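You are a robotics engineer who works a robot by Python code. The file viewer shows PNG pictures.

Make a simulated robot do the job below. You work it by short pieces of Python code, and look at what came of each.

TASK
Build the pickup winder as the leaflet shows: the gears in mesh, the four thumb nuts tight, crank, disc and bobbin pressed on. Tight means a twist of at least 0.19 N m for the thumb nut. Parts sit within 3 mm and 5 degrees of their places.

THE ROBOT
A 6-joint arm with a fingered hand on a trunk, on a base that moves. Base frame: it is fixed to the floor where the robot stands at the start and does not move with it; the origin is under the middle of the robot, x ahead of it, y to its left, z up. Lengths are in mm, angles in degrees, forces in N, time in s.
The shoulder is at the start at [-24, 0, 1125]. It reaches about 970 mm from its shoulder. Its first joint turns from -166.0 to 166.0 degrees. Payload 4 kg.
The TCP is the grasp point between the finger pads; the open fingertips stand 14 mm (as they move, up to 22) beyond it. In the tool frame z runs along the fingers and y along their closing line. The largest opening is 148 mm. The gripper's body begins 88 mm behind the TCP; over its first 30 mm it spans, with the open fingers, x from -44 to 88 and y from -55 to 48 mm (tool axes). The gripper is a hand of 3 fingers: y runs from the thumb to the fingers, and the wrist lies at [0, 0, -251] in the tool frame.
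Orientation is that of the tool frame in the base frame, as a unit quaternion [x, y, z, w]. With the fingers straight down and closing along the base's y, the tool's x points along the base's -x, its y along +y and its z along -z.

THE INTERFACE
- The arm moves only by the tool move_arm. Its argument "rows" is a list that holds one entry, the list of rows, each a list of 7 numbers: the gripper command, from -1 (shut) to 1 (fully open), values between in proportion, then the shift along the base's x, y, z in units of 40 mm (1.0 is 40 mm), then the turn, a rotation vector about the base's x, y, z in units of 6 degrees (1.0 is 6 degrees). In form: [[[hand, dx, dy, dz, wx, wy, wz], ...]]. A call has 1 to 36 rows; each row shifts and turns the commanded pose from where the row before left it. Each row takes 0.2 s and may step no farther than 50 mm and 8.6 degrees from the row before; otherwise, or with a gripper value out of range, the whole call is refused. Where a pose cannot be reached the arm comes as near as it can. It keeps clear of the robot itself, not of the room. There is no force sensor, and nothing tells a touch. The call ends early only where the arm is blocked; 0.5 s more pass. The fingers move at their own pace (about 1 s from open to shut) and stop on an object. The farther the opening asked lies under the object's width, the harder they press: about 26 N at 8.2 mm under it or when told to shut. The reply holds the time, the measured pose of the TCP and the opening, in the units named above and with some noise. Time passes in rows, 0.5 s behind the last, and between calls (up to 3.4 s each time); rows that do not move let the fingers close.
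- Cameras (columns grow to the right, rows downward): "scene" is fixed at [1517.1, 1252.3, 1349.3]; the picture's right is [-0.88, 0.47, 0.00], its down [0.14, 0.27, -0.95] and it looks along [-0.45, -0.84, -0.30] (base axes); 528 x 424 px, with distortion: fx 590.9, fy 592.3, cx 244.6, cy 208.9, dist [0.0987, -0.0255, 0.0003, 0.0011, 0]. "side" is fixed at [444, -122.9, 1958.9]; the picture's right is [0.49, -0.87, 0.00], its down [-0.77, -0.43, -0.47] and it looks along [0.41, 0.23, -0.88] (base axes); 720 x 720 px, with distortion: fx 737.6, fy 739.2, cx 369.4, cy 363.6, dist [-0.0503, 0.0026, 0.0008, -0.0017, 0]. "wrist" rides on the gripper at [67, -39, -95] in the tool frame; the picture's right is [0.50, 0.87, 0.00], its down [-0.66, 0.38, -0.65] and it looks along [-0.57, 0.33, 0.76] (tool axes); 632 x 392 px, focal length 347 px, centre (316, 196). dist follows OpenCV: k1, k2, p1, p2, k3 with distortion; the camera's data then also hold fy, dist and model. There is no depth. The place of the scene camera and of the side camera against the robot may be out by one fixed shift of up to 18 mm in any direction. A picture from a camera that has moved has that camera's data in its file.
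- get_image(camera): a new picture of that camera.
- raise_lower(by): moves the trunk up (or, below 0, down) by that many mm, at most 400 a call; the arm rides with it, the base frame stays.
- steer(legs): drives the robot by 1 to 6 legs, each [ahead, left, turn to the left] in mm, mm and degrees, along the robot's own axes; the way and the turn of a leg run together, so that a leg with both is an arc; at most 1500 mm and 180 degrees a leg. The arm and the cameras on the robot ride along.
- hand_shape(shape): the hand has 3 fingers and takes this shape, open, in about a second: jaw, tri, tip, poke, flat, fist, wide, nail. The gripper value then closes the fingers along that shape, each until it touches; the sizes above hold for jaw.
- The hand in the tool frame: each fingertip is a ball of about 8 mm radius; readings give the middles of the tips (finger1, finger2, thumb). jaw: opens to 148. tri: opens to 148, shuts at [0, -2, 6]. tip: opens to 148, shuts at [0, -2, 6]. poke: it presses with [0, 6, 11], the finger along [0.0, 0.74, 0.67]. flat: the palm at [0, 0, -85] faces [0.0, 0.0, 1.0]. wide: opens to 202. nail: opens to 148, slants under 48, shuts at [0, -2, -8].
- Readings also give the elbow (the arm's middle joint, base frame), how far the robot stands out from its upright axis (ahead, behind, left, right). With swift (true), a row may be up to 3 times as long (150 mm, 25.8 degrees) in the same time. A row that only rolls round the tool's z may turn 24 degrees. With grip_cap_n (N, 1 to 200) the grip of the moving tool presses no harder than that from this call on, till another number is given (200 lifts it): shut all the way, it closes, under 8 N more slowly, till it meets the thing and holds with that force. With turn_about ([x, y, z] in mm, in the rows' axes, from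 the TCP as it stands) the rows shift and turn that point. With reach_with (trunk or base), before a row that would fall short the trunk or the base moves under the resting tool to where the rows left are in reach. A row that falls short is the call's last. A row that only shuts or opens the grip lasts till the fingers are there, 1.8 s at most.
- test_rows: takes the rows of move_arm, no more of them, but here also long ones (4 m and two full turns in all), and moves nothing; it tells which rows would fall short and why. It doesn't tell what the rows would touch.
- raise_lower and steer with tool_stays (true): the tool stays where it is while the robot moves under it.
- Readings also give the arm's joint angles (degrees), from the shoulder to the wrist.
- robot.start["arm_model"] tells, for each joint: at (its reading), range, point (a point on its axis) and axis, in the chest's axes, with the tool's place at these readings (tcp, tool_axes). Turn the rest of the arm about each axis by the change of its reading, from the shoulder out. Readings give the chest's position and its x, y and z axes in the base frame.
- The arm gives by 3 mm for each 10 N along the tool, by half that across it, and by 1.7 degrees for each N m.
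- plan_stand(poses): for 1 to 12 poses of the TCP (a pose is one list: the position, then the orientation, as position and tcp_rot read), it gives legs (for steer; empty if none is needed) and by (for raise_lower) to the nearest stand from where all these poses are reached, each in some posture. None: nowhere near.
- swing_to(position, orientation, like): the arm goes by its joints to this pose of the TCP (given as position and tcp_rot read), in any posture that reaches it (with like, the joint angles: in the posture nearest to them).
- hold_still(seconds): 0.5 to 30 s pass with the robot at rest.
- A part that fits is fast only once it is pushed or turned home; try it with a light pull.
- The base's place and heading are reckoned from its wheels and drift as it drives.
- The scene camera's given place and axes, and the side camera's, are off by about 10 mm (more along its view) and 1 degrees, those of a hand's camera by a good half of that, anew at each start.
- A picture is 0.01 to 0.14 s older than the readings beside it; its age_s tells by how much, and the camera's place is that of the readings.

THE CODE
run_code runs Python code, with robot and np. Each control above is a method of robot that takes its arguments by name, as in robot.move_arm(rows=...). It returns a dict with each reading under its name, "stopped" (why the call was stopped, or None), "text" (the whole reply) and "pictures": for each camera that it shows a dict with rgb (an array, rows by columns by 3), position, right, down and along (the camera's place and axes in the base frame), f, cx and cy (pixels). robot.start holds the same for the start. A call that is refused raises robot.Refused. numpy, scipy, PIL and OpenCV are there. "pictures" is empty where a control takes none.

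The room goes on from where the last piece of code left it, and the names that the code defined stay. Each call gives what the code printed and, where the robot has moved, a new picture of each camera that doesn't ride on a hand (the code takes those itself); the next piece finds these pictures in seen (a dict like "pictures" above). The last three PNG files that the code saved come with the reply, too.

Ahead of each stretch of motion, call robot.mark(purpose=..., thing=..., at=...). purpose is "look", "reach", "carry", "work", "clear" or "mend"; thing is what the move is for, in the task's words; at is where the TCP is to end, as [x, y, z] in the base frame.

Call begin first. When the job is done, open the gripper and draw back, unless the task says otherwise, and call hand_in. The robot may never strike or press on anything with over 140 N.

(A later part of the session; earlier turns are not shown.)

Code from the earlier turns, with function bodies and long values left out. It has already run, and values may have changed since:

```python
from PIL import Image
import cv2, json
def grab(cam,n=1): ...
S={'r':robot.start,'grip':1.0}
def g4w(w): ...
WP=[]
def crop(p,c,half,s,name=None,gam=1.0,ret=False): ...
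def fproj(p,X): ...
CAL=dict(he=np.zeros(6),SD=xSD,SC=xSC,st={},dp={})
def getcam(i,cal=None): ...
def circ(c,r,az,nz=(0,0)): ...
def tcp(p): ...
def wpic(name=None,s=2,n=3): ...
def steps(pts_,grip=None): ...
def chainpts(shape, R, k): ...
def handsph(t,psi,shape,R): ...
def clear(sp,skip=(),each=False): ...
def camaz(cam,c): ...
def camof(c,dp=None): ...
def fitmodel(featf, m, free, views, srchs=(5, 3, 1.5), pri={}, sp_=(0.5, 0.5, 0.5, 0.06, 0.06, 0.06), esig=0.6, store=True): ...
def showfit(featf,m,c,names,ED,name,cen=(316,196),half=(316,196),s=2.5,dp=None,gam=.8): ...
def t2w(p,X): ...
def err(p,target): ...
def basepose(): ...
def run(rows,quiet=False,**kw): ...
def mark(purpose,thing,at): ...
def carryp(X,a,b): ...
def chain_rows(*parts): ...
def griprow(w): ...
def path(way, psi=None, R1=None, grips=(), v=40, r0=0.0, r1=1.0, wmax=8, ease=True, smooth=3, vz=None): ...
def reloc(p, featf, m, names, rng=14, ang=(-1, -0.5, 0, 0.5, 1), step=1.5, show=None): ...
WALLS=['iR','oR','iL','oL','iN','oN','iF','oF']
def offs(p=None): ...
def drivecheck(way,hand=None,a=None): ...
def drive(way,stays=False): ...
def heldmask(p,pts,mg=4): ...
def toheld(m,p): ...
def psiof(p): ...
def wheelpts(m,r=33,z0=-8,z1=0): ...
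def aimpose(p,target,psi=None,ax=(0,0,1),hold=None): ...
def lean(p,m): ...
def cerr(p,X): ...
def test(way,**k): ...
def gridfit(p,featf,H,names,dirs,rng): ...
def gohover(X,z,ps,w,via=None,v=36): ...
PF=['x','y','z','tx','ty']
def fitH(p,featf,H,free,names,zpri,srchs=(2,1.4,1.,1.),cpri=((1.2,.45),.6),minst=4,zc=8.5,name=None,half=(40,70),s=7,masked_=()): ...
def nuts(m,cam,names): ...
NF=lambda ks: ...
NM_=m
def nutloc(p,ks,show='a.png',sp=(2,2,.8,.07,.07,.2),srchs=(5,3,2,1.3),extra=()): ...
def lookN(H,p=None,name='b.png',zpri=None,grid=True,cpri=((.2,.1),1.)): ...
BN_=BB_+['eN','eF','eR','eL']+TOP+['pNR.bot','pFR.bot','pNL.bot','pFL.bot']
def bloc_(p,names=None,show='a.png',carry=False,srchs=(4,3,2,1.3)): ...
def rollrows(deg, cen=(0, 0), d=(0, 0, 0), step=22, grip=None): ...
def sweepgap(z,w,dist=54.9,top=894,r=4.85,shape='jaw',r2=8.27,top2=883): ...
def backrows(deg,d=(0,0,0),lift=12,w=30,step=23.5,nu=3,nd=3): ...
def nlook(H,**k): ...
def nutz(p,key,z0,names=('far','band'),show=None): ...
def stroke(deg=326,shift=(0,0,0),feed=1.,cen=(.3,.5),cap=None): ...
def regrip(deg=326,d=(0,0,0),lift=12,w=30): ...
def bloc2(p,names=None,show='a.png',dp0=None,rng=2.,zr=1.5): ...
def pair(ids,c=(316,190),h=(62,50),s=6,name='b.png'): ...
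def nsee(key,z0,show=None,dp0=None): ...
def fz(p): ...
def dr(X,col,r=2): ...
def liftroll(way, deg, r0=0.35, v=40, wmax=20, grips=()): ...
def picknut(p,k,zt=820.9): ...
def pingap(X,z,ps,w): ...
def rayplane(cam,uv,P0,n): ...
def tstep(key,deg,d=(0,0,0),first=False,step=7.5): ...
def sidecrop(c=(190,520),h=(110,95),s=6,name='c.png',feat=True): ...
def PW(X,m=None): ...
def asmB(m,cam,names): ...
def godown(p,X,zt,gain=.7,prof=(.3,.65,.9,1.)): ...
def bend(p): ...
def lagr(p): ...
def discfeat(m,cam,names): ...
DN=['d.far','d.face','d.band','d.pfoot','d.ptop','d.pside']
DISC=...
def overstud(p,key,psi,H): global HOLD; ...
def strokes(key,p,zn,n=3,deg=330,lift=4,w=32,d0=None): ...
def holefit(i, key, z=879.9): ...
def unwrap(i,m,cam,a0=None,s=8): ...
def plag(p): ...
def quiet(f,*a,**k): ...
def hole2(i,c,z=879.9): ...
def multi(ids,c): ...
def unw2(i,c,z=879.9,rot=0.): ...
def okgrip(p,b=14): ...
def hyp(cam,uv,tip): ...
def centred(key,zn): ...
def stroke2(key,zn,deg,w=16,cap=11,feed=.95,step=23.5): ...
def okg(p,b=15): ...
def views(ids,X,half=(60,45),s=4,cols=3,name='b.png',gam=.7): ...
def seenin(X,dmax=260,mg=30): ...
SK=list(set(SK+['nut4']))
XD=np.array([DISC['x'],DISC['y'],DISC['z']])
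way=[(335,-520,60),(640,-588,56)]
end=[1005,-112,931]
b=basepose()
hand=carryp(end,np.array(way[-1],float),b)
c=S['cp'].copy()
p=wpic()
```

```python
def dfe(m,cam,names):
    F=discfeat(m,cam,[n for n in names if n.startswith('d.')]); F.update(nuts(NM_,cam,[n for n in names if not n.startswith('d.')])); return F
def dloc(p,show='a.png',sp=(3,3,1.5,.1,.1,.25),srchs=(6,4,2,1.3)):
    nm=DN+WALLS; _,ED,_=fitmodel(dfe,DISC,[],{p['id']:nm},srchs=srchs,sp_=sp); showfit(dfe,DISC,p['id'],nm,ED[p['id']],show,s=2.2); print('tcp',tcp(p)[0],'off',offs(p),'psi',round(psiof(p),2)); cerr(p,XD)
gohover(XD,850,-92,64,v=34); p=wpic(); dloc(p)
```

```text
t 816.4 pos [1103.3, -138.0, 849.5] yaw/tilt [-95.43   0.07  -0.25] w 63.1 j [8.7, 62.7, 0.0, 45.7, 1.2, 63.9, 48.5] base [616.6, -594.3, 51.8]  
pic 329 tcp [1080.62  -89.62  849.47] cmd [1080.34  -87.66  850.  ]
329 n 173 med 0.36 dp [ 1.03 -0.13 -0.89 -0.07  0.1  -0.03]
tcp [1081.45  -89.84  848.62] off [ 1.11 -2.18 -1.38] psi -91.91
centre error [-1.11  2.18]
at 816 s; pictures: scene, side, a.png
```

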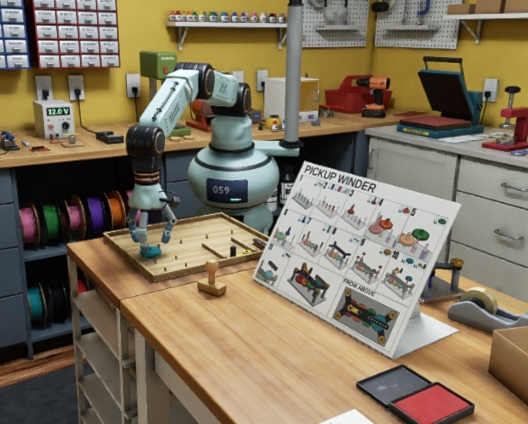

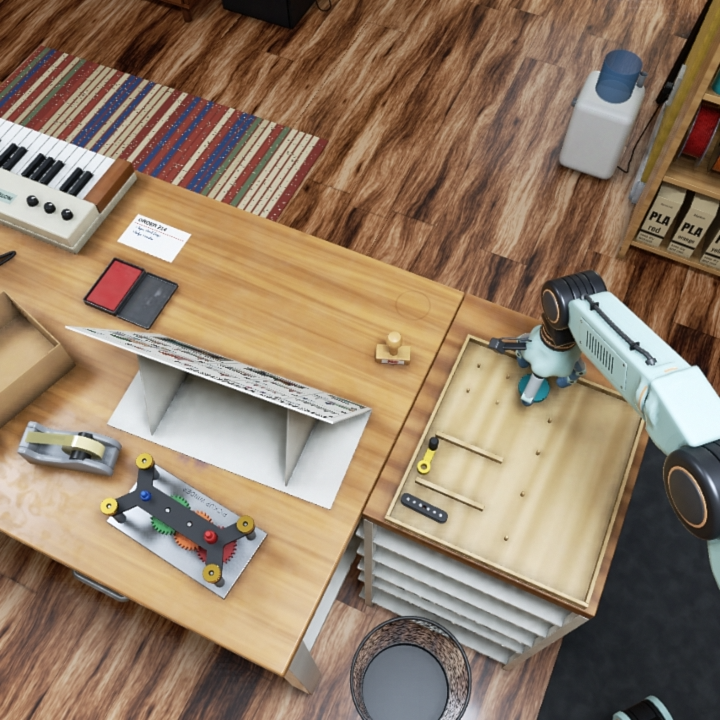

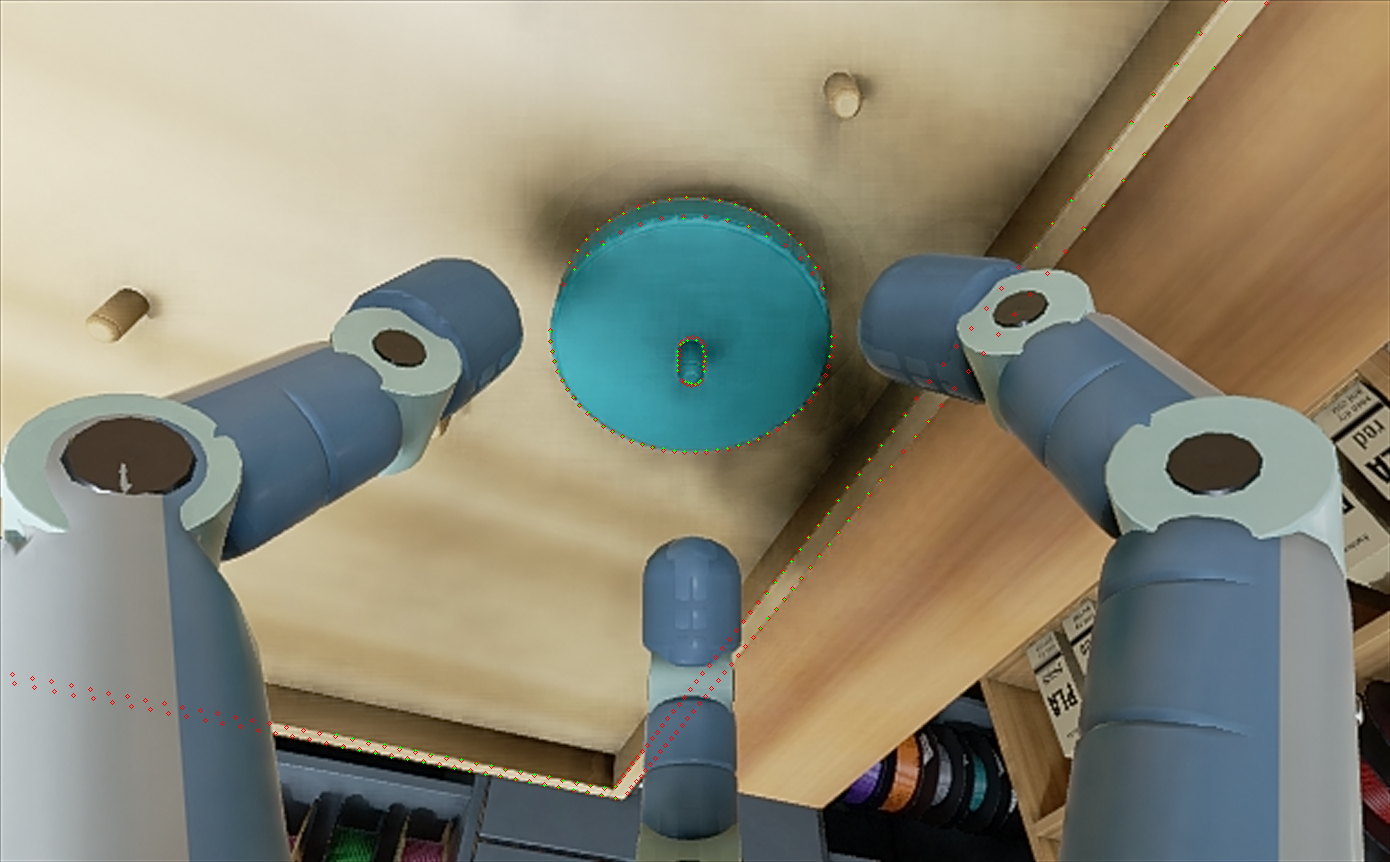

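```python
godown(p,XD,824.6); p=wpic(); CAL['dp'][p['id']]=CAL['dp'][p['id']-1].copy(); dloc(p); fz(p)
```

```text
t 817.5 pos [1102.4, -134.4, 826.2] yaw/tilt [-95.43   0.06  -0.41] w 63.1 j [8.4, 65.1, 0.0, 44.6, 1.1, 62.5, 48.8] base [616.6, -594.3, 51.8]  
pic 330 tcp [1079.08  -86.5   826.46] cmd [1079.56  -86.14  825.98]
330 n 148 med 0.37 dp [ 1.05 -0.43 -1.49 -0.06  0.13 -0.05]
tcp [1079.88  -87.    824.97] off [ 0.32 -0.86 -1.01] psi -91.89
centre error [ 0.45 -0.66]
finger az [30.5, 150.4, -89.4] R [40.3, 39.2, 39.4] lag by reading 0.10
at 818 s; pictures: scene, side, a.png
```

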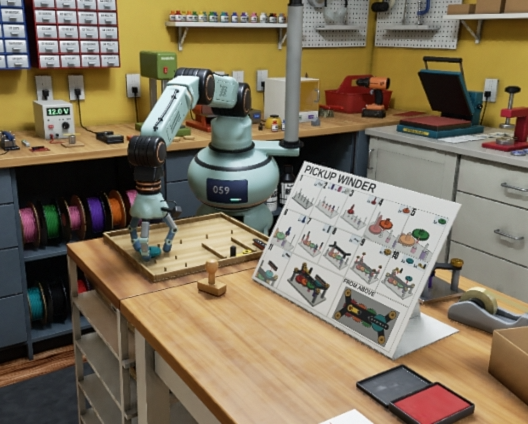

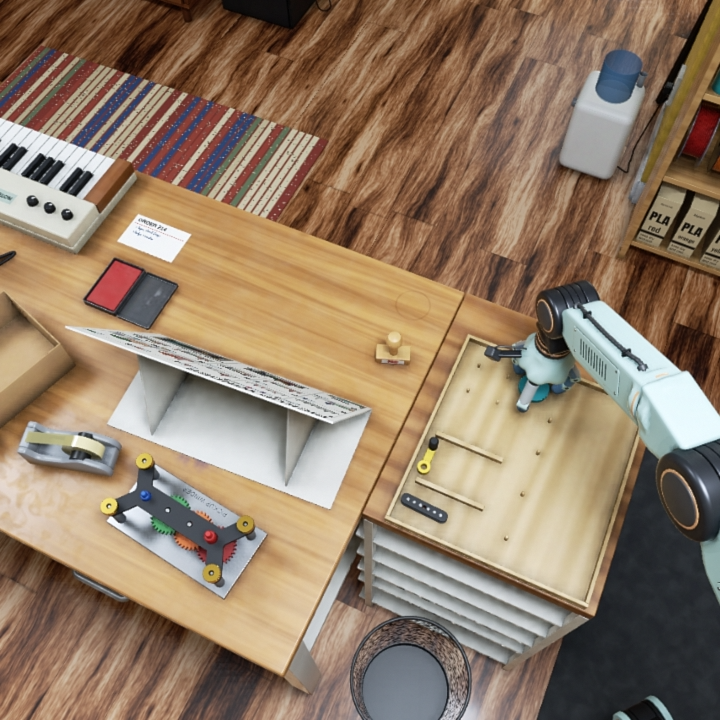

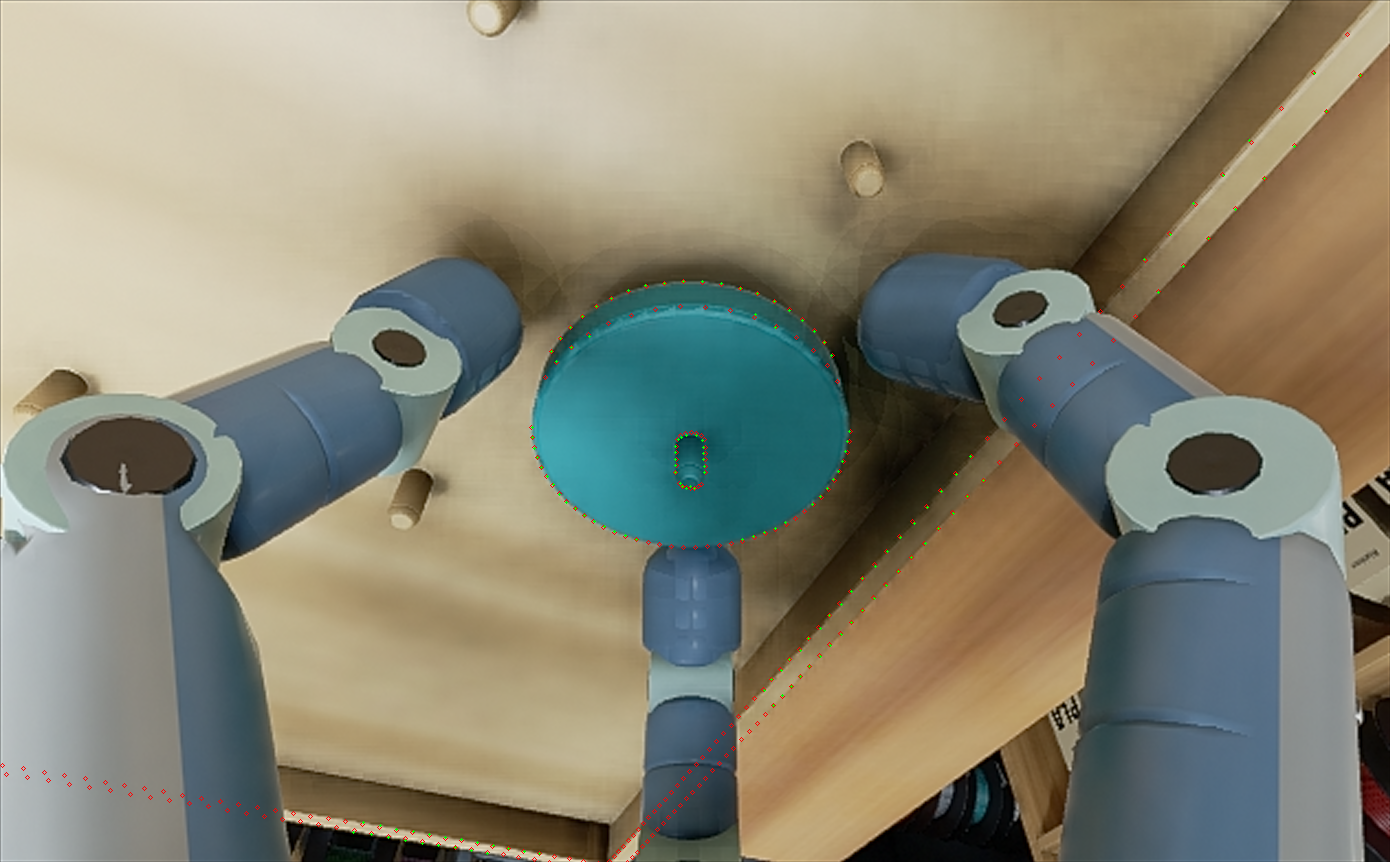

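```python
way=[(348,-495,58),(226,-212,56)]; end=[568,300,932]; b=basepose(); hand=carryp(end,np.array(way[-1],float),b); print(hand); drivecheck(way,hand=hand)
HD0=toheld(DISC,p); print({k:round(float(v),2) for k,v in HD0.items()})
run(steps([S['cp']+[.3,-.4,-.7]],grip=g4w(64))+griprow(None),grip_cap_n=12); print(S['r']['fingertips'])
mark('carry','disc',[583,358,905]); c=S['cp'].copy()
run(chain_rows(lambda:steps([c+[0,0,5],c+[0,0,13]]),lambda:path([c+[0,0,45],(c+hand)/2+[0,0,35],hand],psi=-75+b[2]-way[-1][2],v=34,r0=.2)))
p=wpic('a.png'); print(PF)
HD=gridfit(p,discfeat,HD0,DN,['x','y','z'],[np.arange(-3,3.1,.5)]*2+[np.arange(-2,3.1,.5)])
HD=fitH(p,discfeat,HD,PF,DN,(HD0['z']+1.2,1.5),cpri=((.3,.1),1.5),zc=HD['z']-3.5,srchs=(2.5,1.8,1.3),name='b.png',half=(95,80),s=6); print(lean(p,HD),p['r']['fingertips'])
q=grab('scene',8); cam=camof('SD'); sc=getcam('SC'); u=fproj(sc,tcp(p)[0]); crop(q,u,(30,22),20,name='c.png',gam=.8);
```

```text
[971.42 -67.25 932.  ]
legs [[-84.0, 274.0, 3.0], [171.0, 256.0, -2.0]] box gaps bin/cart/table [[0, 49, 187], [-69, 71, 101]] round cart 304 | hand-leaflet 112 hand ends [568. 300. 932.] min y -575
{'x': 1.05, 'y': 0.57, 'z': -2.13, 'r': 26.87, 'ch': 0.14, 'hb': 7.14, 'rp': 2.42, 'hp': 9.26, 'ph': 91.89, 'tx': 0.0, 'ty': 0.0}
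t 818.8 pos [1102.9, -135.6, 824.7] yaw/tilt [-95.43   0.15  -0.33] w 47.0 j [8.5, 65.2, 0.0, 44.5, 1.1, 62.5, 48.7] base [616.6, -594.3, 51.8]  
[[27.8, 15.7, 6.5], [-28.2, 16.7, 5.8], [0.5, -29.9, 5.9]]
t 821.0 pos [995.2, -109.3, 932.3] yaw/tilt [-79.29   0.44  -0.37] w 47.0 j [0.2, 45.2, 0.0, 67.0, -0.1, 59.7, 41.4] base [616.6, -594.3, 51.8]  
pic 331 tcp [971.33 -67.61 932.38] cmd [971.42 -67.25 932.  ]
['x', 'y', 'z', 'tx', 'ty']
held {'x': 1.283, 'y': 1.693, 'z': -2.125, 'tx': 0.004, 'ty': -0.002} n 81 med 0.18
[-0.31 -0.16] [[27.3, 16.1, 5.2], [-28.2, 16.7, 5.8], [0.5, -29.9, 5.9]]
at 821 s; pictures: scene, side, a.png, b.png, c.png
```

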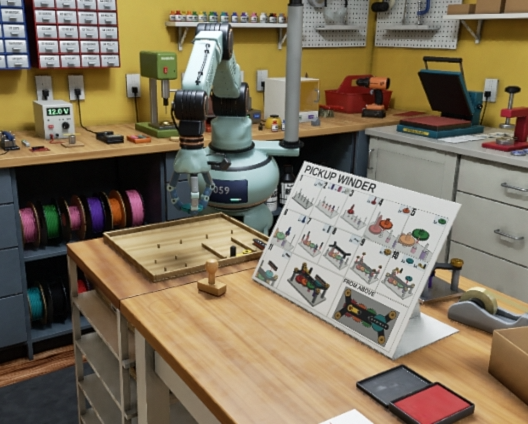

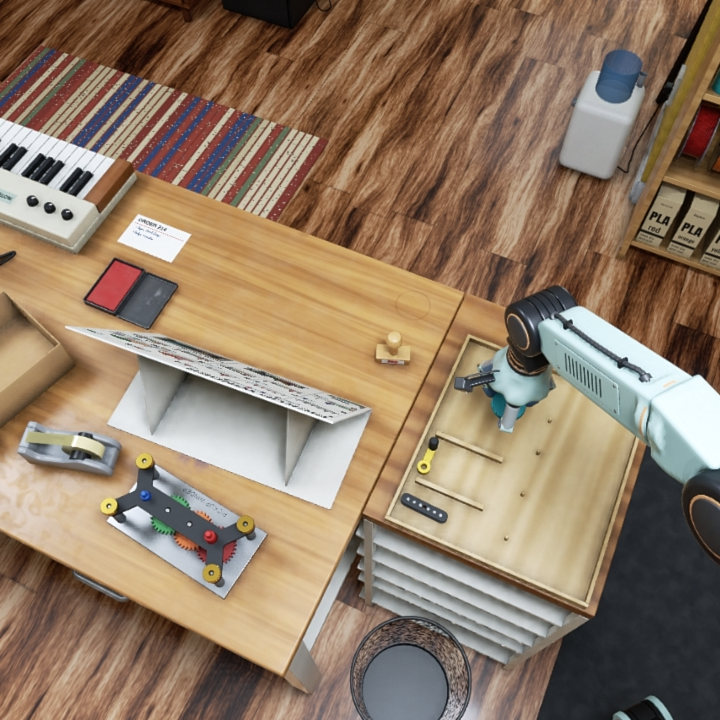

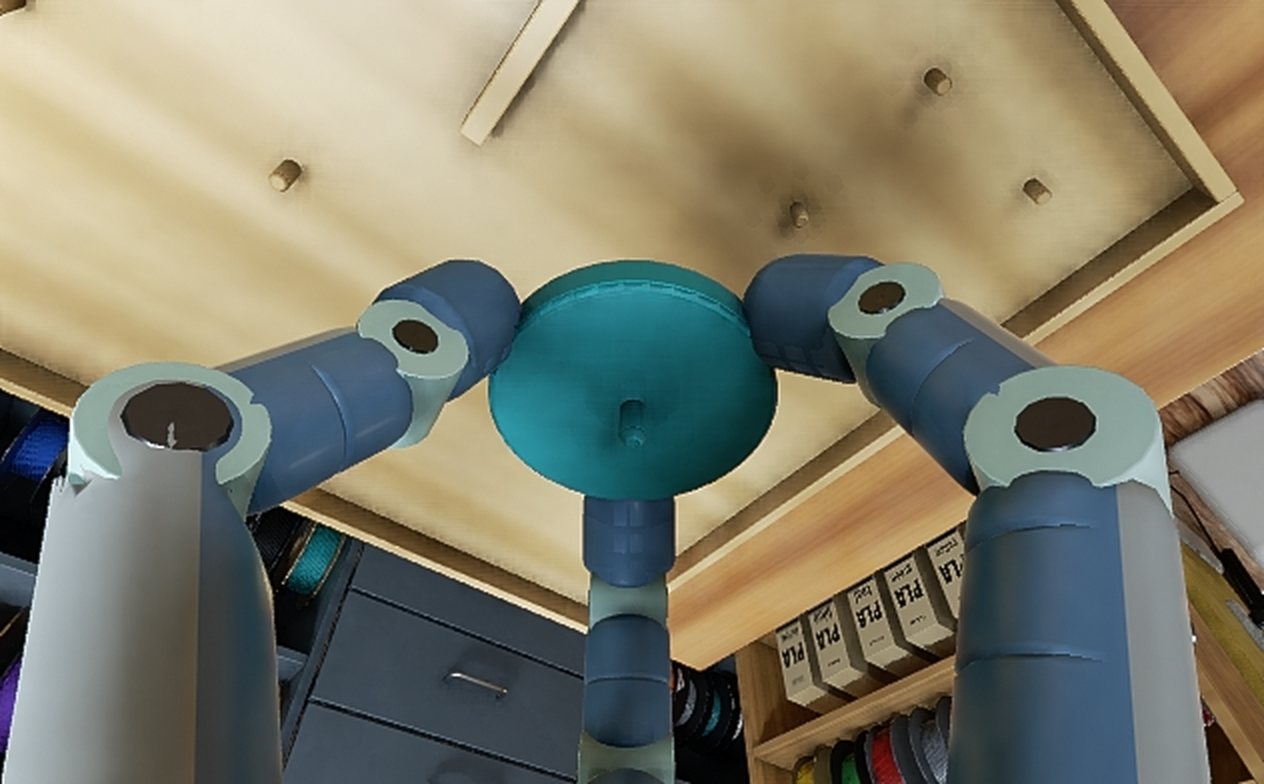

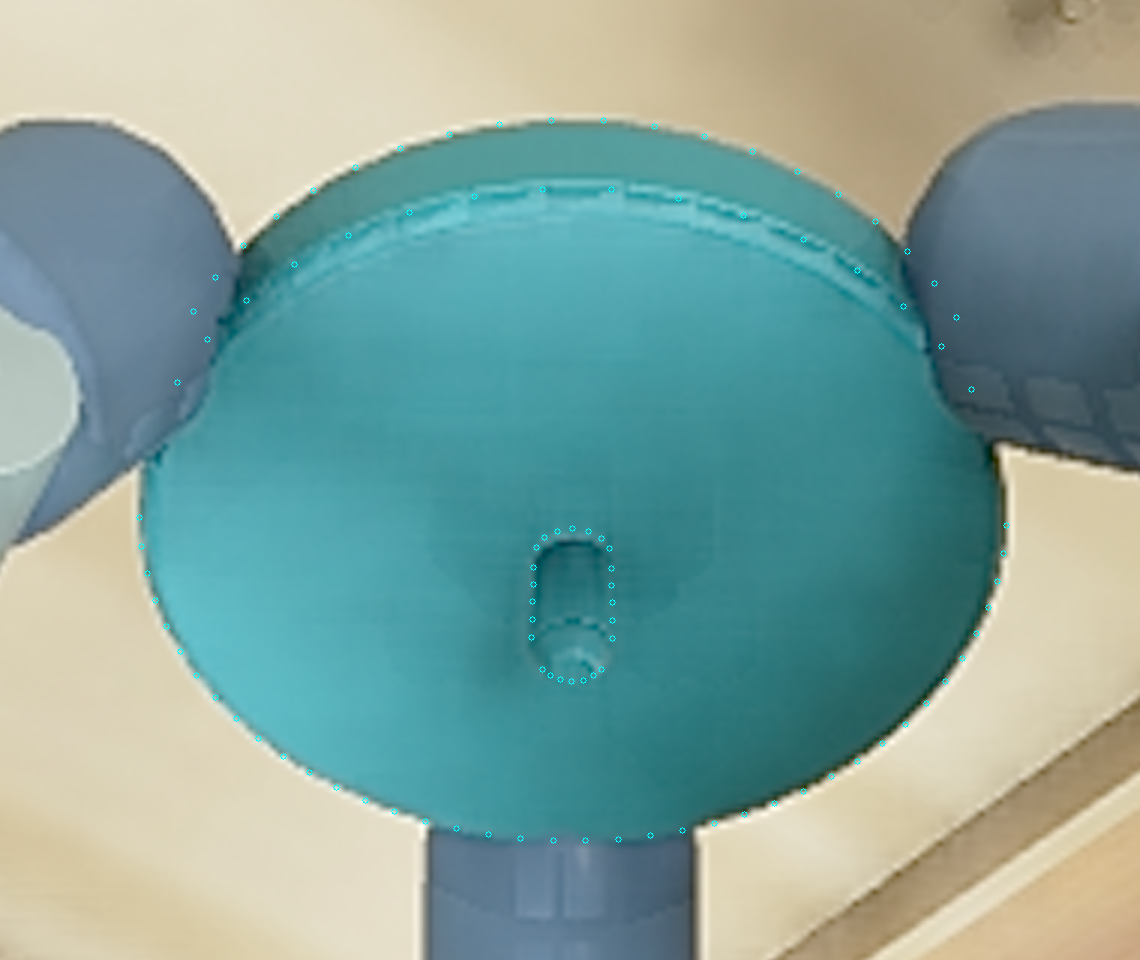

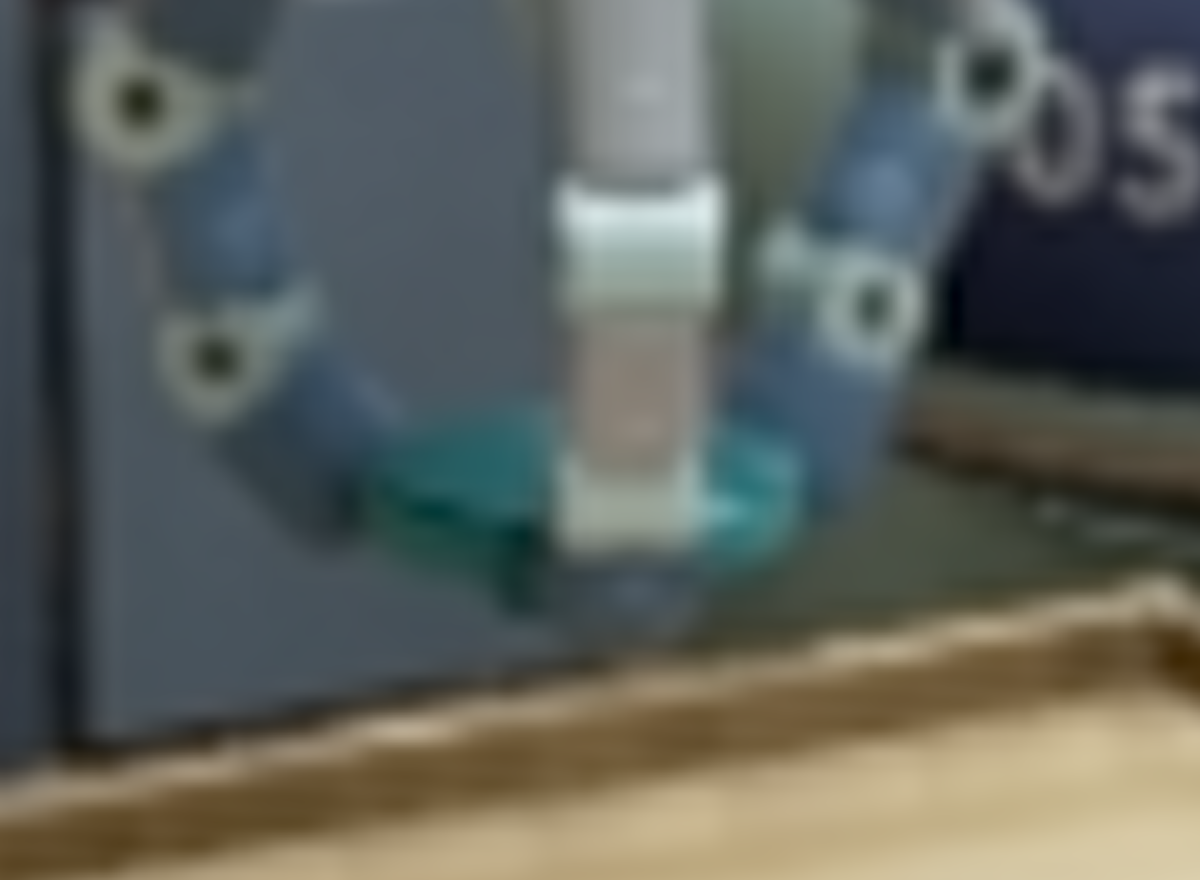

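```python
def lookD(H,p=None,name='b.png',zs=.6):
    p=p or wpic(); m=fitH(p,discfeat,H,PF,DN,(H['z'],zs),cpri=((H['x'],H['y']),1.5),zc=H['z'],srchs=(2.2,1.6,1.3),name=name,half=(95,80),s=6)
    heldmask(p,wheelpts(m,27.5,-8,1),2); print('lean',lean(p,m),'psi',round(psiof(p),2),p['r']['fingertips']); return p,m
way=[(340,-497,60),(222,-208,56)]; drive(way); p,HD=lookD(HD); reloc(p,asmB,{},BN_,rng=24,step=2,show='a.png'); S['cp']=tcp(p)[0].copy()
BL=PW(np.array([[588.7,356.9,882.8]]))[0]; RD=PW(np.array([[598.95,230.5,894.]]))[0]; print(BL,RD,np.hypot(*(BL[:2]-basepose()[:2])),np.hypot(*(np.array([898,15])-basepose()[:2])))
```

```text
legs [[-86.0, 281.0, 5.0], [183.0, 253.0, -4.0]] box gaps bin/cart/table [[1, 49, 189], [-65, 75, 99]] round cart 304 | hand-leaflet 110 hand ends [564. 304. 932.] min y -575
t 826.6 pos [610.5, 280.5, 931.6] yaw/tilt [-78.72   0.43  -0.2 ] w 47.3 j [0.3, 45.2, 0.0, 66.9, 0.0, 59.8, 41.3] base [234.5, -210.3, 52.8]  
base [ 218.44 -215.47   56.33] cp [563.5  297.55 931.6 ] psi cmd [-75.19  -0.     0.  ]
pic 332 tcp [562.34 298.68 931.85] cmd [563.5  297.55 931.6 ]
held {'x': 1.385, 'y': 1.59, 'z': -1.819, 'tx': 0.0, 'ty': -0.004} n 86 med 0.27
lean [-0.   -0.31] psi -75.19 [[27.3, 16.1, 5.2], [-28.1, 15.8, 5.2], [0.5, -29.9, 5.9]]
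332 n 229 med 0.34 dp [-0.84 -1.97  0.56  0.07  0.09  0.86]
332 n 211 med 0.27 dp [ 0.1  -0.3   0.39  0.09  0.09 -0.03]
st [-29.76  28.73   3.39] base [ 218.17 -214.66   56.19] tcp [563.24 298.47 932.06] cmd [564.48 297.52 931.6 ]
[583.67 359.08 882.8 ] [580.54 232.3  894.  ] 680.2665210164672 717.5733513489198
at 827 s; pictures: scene, side, b.png, a.png
```

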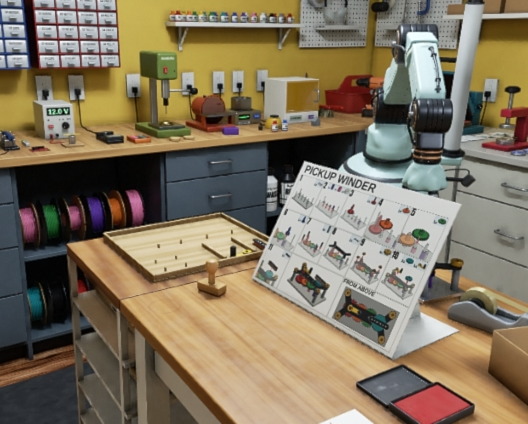

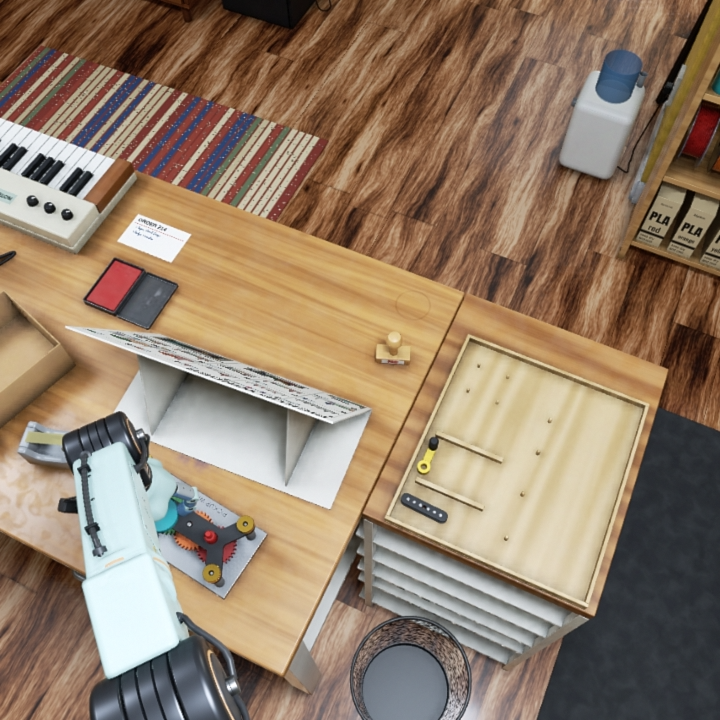

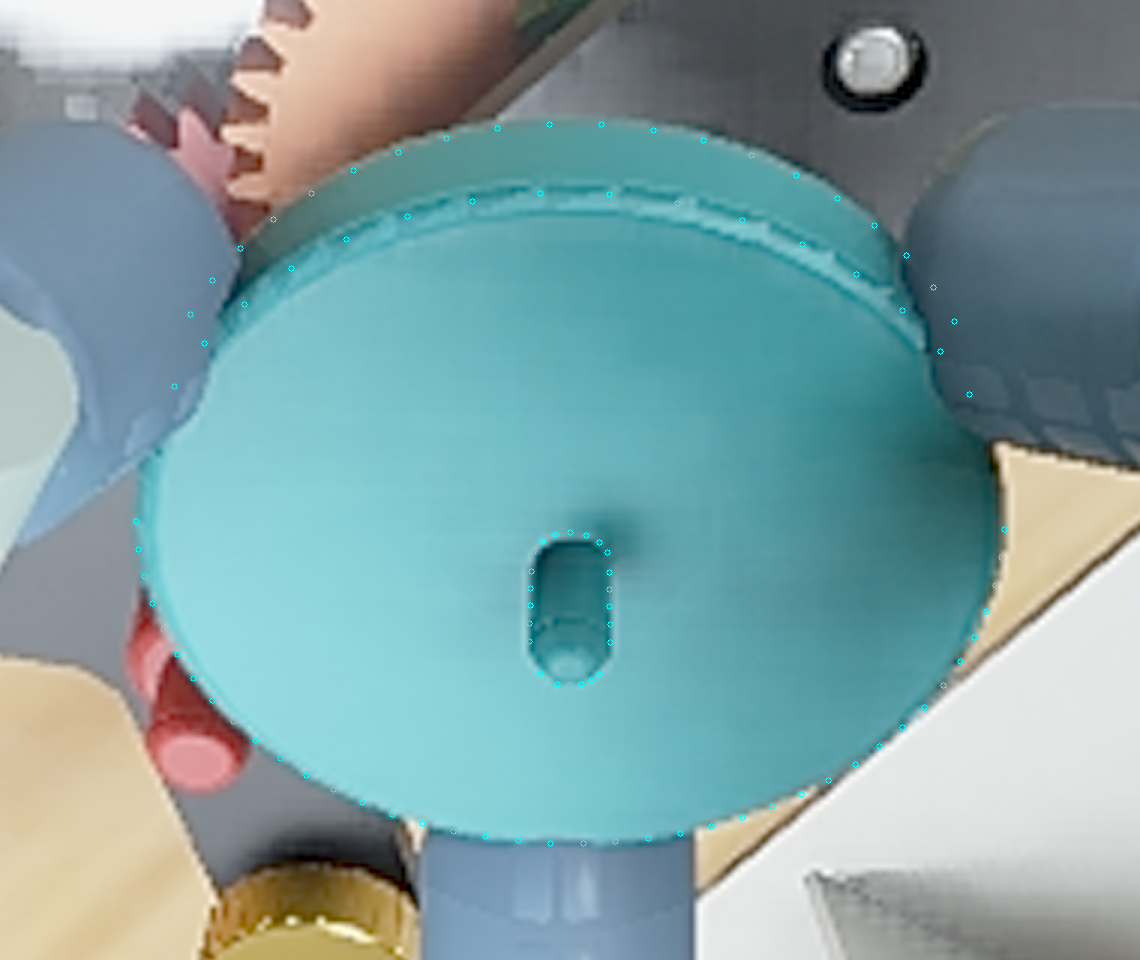

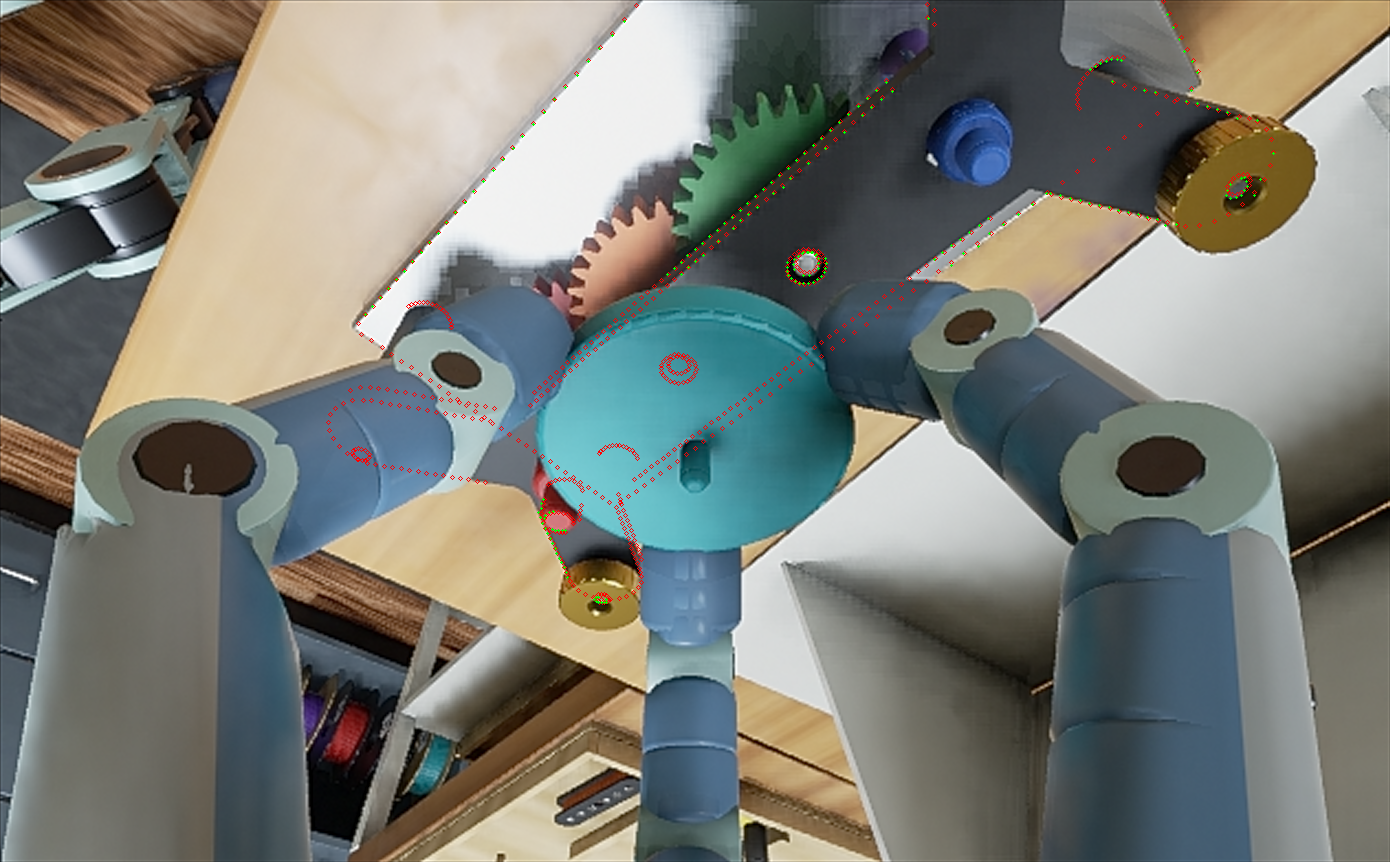

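```python
def pinfeat(m,cam,names):
    F={}
    for n in names:
        if not n.startswith('p.'): F.update(asmB({},cam,[n])); continue
        c=np.array([m['x'],m['y'],m['z']]); az,d=camaz(cam,c); A=lambda c,r,a:(circ(c,r,az+a),circ(c,r,az+a+1)); Z=np.array([0,0,1.])
        if n=='p.top': F[n]=A(c,m['rp']-m['ch'],np.arange(0,360,24.))
        if n=='p.far': F[n]=A(c-Z*m['ch'],m['rp'],np.r_[np.linspace(100,135,4),-np.linspace(100,135,4)])
        if n=='p.side':
            op=np.degrees(np.arccos(m['rp']/max(d,3*m['rp']))); P_=np.vstack([circ(c-Z*h,m['rp'],np.array([az+op,az-op])) for h in np.linspace(2,m['L']-1,5)]); F[n]=(P_,P_+Z*.5)
        if n=='p.foot': F[n]=A(c-Z*m['L'],m['rp'],np.linspace(-70,70,8))
        if n=='p.sh': F[n]=A(c-Z*m['L'],m['rs']-m['cs'],np.linspace(-100,100,11))
        if n=='p.sside':
            op=np.degrees(np.arccos(m['rs']/max(d,3*m['rs']))); P_=np.vstack([circ(c-Z*(m['L']+h),m['rs'],np.array([az+op,az-op])) for h in np.linspace(1.5,6,4)]); F[n]=(P_,P_+Z*.5)
    return F
PN_=['p.top','p.far','p.side','p.foot','p.sh','p.sside']
BLm=dict(x=BL[0],y=BL[1],z=882.8,rp=4.44,ch=1.2,L=8.7,rs=7.3,cs=.8)
ids=[267,286,294,300,302,309,316,332]
BLm,ED,dps=fitmodel(pinfeat,BLm,['x','y','z','rp','ch','L','rs','cs'],{i:PN_+BN_ for i in ids},srchs=(2.5,1.6,1.2),pri=dict(rp=.5,ch=.5,L=1,rs=.5,cs=.5),sp_=(2.5,2.5,1.5,.15,.15,.25),store=False)
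print({k:round(float(v),2) for k,v in BLm.items()})
def showpin(m,ids,dps,name='a.png',f=None,names=None):
    ims=[]
    for i in ids:
        cam=camof(i,dps[i]); c=np.array([m['x'],m['y'],m['z']-5]); k=130/np.linalg.norm(c-cam['position']); im,M=crop(WP[i],fproj(cam,c),(40*k,40*k),5/k,gam=.6,ret=True); im=im.copy()
        for X,_ in (f or pinfeat)(m,cam,names or PN_).values():
            for a in fproj(cam,X)@M[:,:2].T+M[:,2]: cv2.circle(im,(int(round(a[0])),int(round(a[1]))),1,(255,255,0),-1)
        ims.append(cv2.resize(im,(400,400)))
    while len(ims)%4: ims.append(np.zeros_like(ims[0]))
    Image.fromarray(np.vstack([np.hstack(ims[k:k+4]) for k in range(0,len(ims),4)])).save(name)
showpin(BLm,ids,dps); print(dps[332])
```

```text
267 n 150 med 0.22 dp [ 0.74  0.39 -0.41  0.01  0.03 -0.22]
286 n 367 med 0.30 dp [ 0.06  1.27  1.48  0.16  0.11 -0.04]
294 n 197 med 0.26 dp [-0.13 -0.46  0.77  0.19  0.03  0.04]
300 n 200 med 0.22 dp [ 0.09 -0.48  1.01  0.24  0.07 -0.07]
302 n 122 med 0.22 dp [-1.17  0.53  0.25  0.01  0.08  0.27]
309 n 206 med 0.28 dp [-1.99  0.3   1.2   0.26 -0.15  0.07]
316 n 238 med 0.27 dp [-1.41  0.41  1.31  0.26 -0.06  0.09]
332 n 251 med 0.22 dp [ 0.28 -0.72  0.67  0.19  0.18  0.01]
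{'x': 583.93, 'y': 358.69, 'z': 882.86, 'rp': 4.4, 'ch': 1.15, 'L': 8.47, 'rs': 7.44, 'cs': 1.22}
[ 0.28 -0.72  0.67  0.19  0.18  0.01]
at 827 s; pictures: a.png
```

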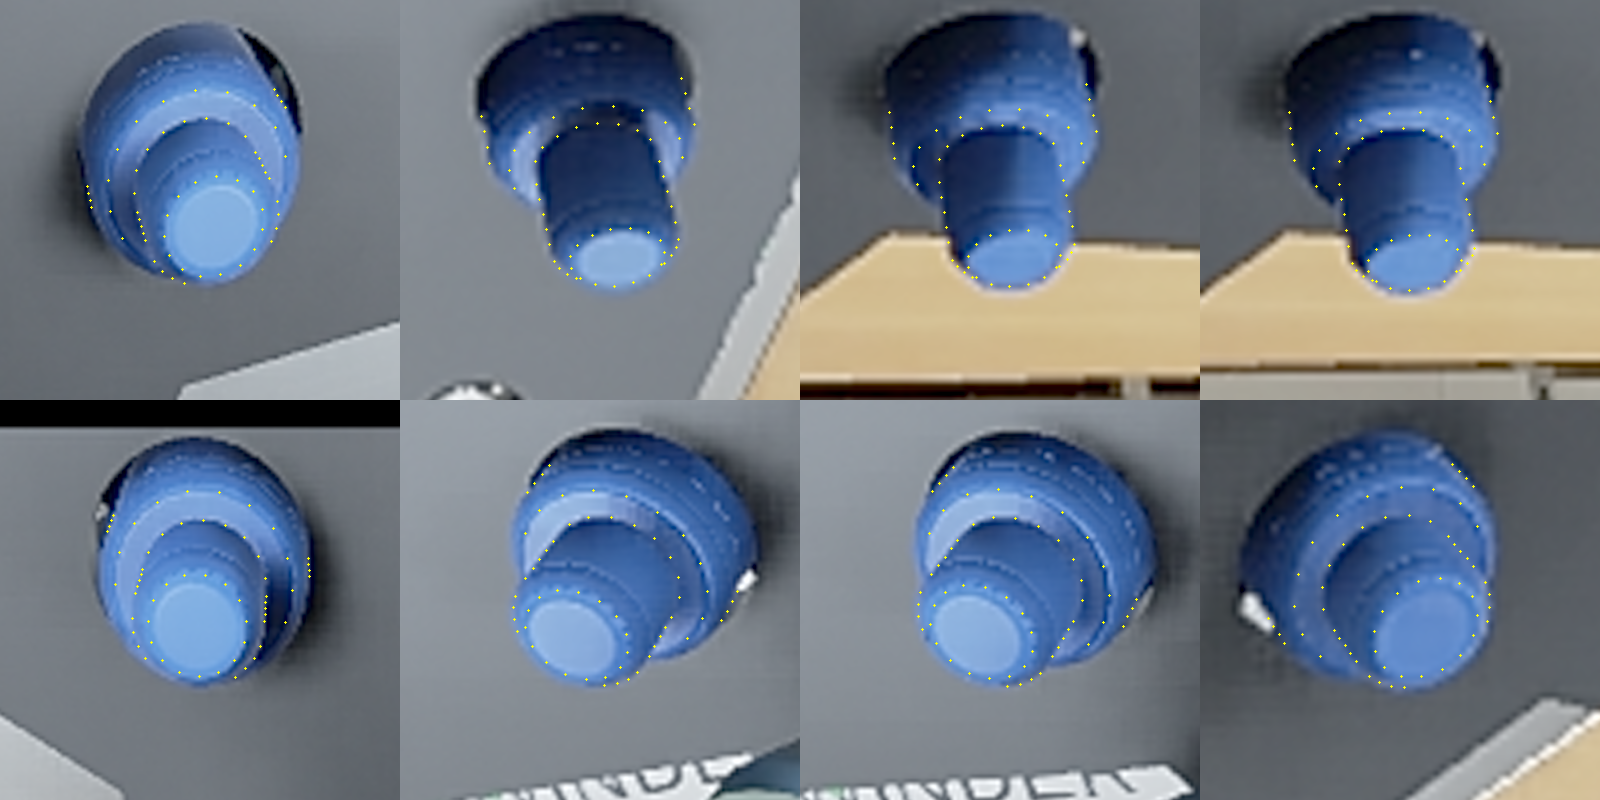

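```python
BL=np.array([583.9,358.7,883.]); CAL['dp'][332]=dps[332]; HOLD=np.array([1.33,1.64,-18.9])
T,R1=aimpose(p,BL+[0,0,6],psi=-62); d=(S['cp']-T)[:2]; d=d/np.linalg.norm(d)*12; test([T,T-[0,0,25]],R1=R1)
run(path([T+[d[0],d[1],20],T+[0,0,9],T],R1=R1,v=22,r1=.8))
p,HD=lookD(HD); bloc2(p,dp0=np.zeros(6),rng=3); HOLD=np.array([HD['x']+17*HD['tx']*.5,HD['y']+17*HD['ty']*.5,HD['z']-16.94]); err(p,BL); print(offs(p))
```

```text
every row is in reach
fingertips at the last pose, as now bent (base frame): [[636.0, 372.0, 878.0], [659.0, 322.0, 878.0], [605.0, 329.0, 877.0]]
t 828.0 pos [632.4, 341.4, 907.4] yaw/tilt [-65.41  -0.19  -0.29] w 47.3 j [-1.4, 60.9, 0.0, 39.3, -0.6, 72.2, 29.9] base [234.3, -210.0, 52.8]  
pic 333 tcp [582.78 359.67 906.97] cmd [581.73 359.32 907.81]
held {'x': 0.89, 'y': 1.408, 'z': -1.737, 'tx': 0.008, 'ty': 0.002} n 83 med 0.17
lean [-0.63  0.53] psi -62.06 [[28.3, 16.5, 5.6], [-28.1, 15.8, 5.2], [0.5, -29.9, 5.9]]
333 n 163 med 0.17 dp [-2.73  0.01  1.48  0.12  0.19  0.13]
tcp [579.83 359.86 908.12] to go [ 2.32 -0.95 -6.44]
[-1.9   0.54  0.31]
at 828 s; pictures: scene, side, b.png, a.png
```

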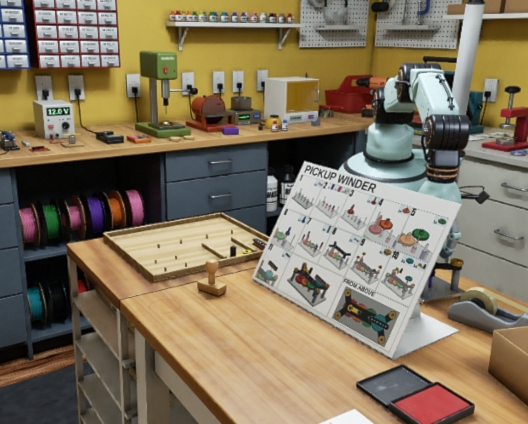

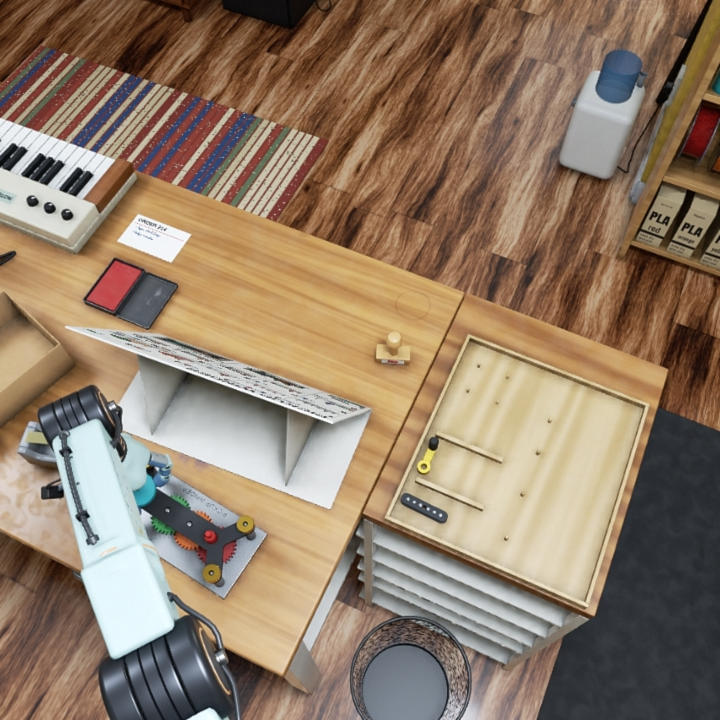

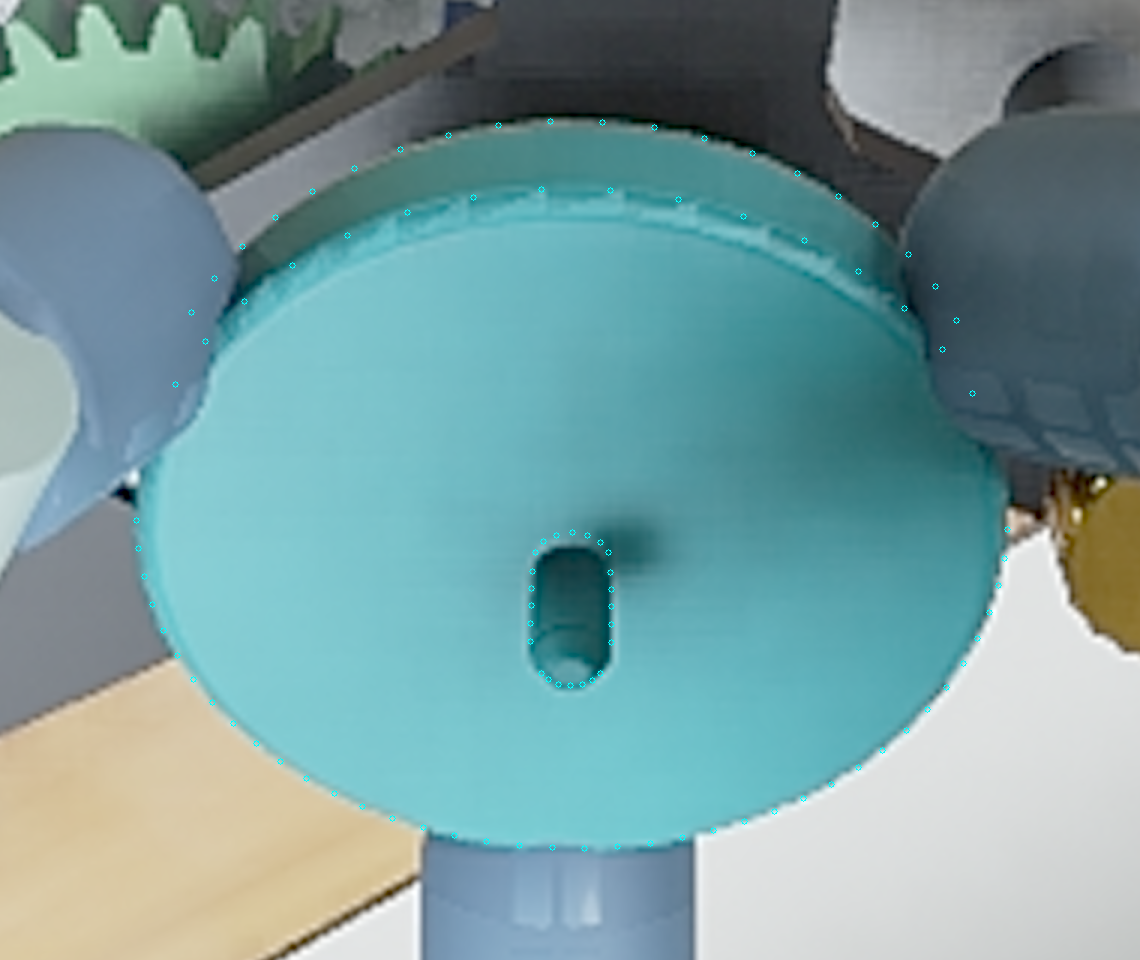

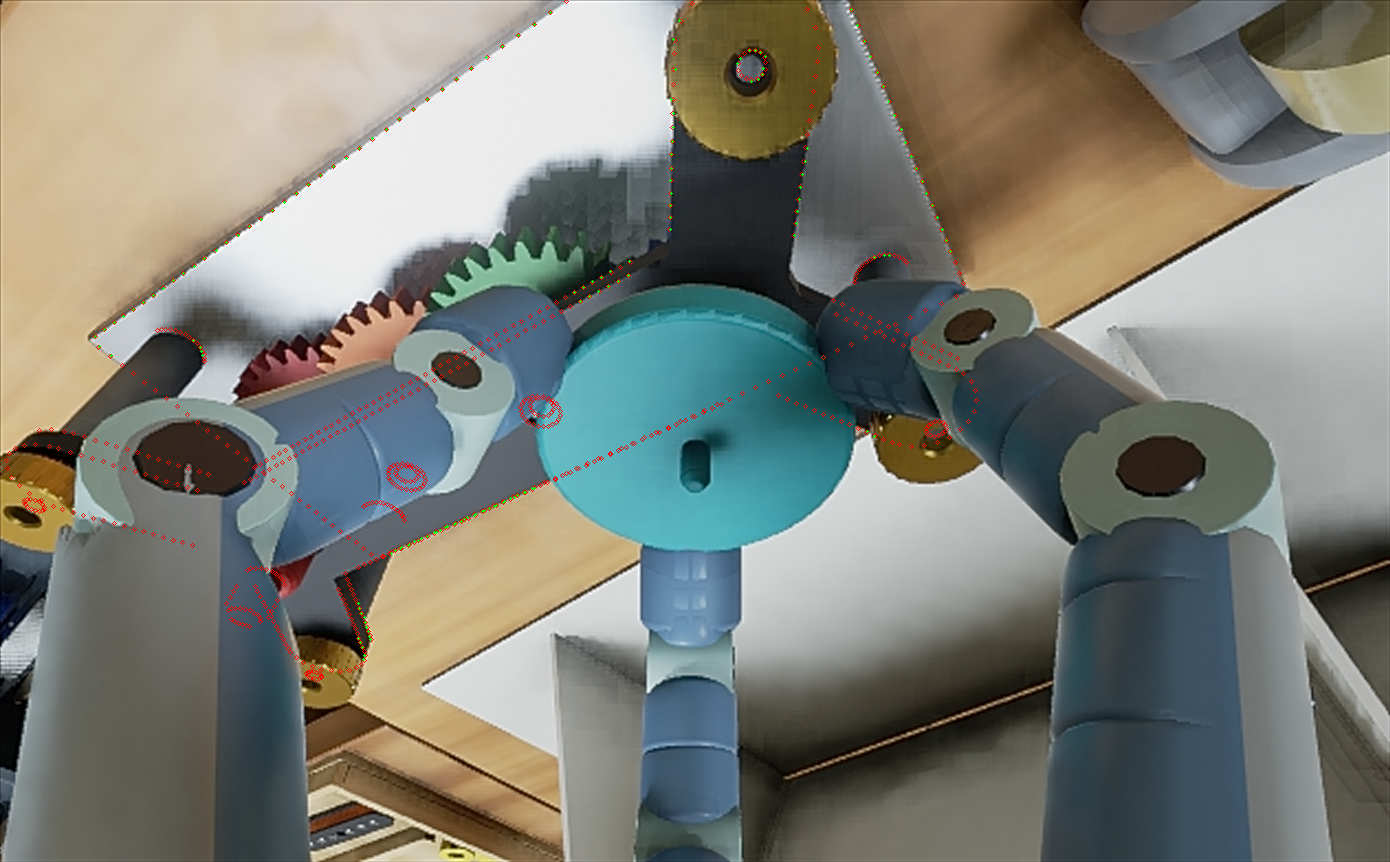

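```python
e=BL-t2w(p,HOLD); c=S['cp']; run(steps([c+[e[0]*.5,e[1]*.5,-1.5],c+[e[0]*.75,e[1]*.75,-3.8]]))
def seeD(H,show='a.png'):
    global HOLD
    p,H=lookD(H); bloc2(p,show=show); HOLD=np.array([H['x']+17*H['tx']*.5,H['y']+17*H['ty']*.5,H['z']-16.94]); err(p,BL); print('offs',offs(p),'disc z (seated 891.3)',t2w(p,[H['x'],H['y'],H['z']]).round(2)); return p,H
p,HD=seeD(HD)
```

```text
t 828.7 pos [633.8, 340.8, 904.1] yaw/tilt [-65.5   -0.19  -0.29] w 47.3 j [-1.2, 61.4, 0.0, 38.7, -0.5, 72.3, 29.7] base [234.3, -210.0, 52.8]  
pic 334 tcp [585.15 359.27 904.13] cmd [583.48 358.6  904.01]
held {'x': 0.887, 'y': 1.411, 'z': -1.741, 'tx': 0.007, 'ty': 0.003} n 84 med 0.16
lean [-0.62  0.46] psi -62.09 [[28.3, 16.5, 5.6], [-28.1, 15.8, 5.2], [0.5, -29.9, 5.9]]
334 n 148 med 0.16 dp [-2.57  0.11  1.47  0.17  0.05  0.1 ]
tcp [582.56 359.62 905.4 ] to go [-0.44 -0.76 -3.73]
offs [-0.92  1.02  1.39] disc z (seated 891.3) [584.22 359.5  903.67]
at 829 s; pictures: scene, side, b.png, a.png
```

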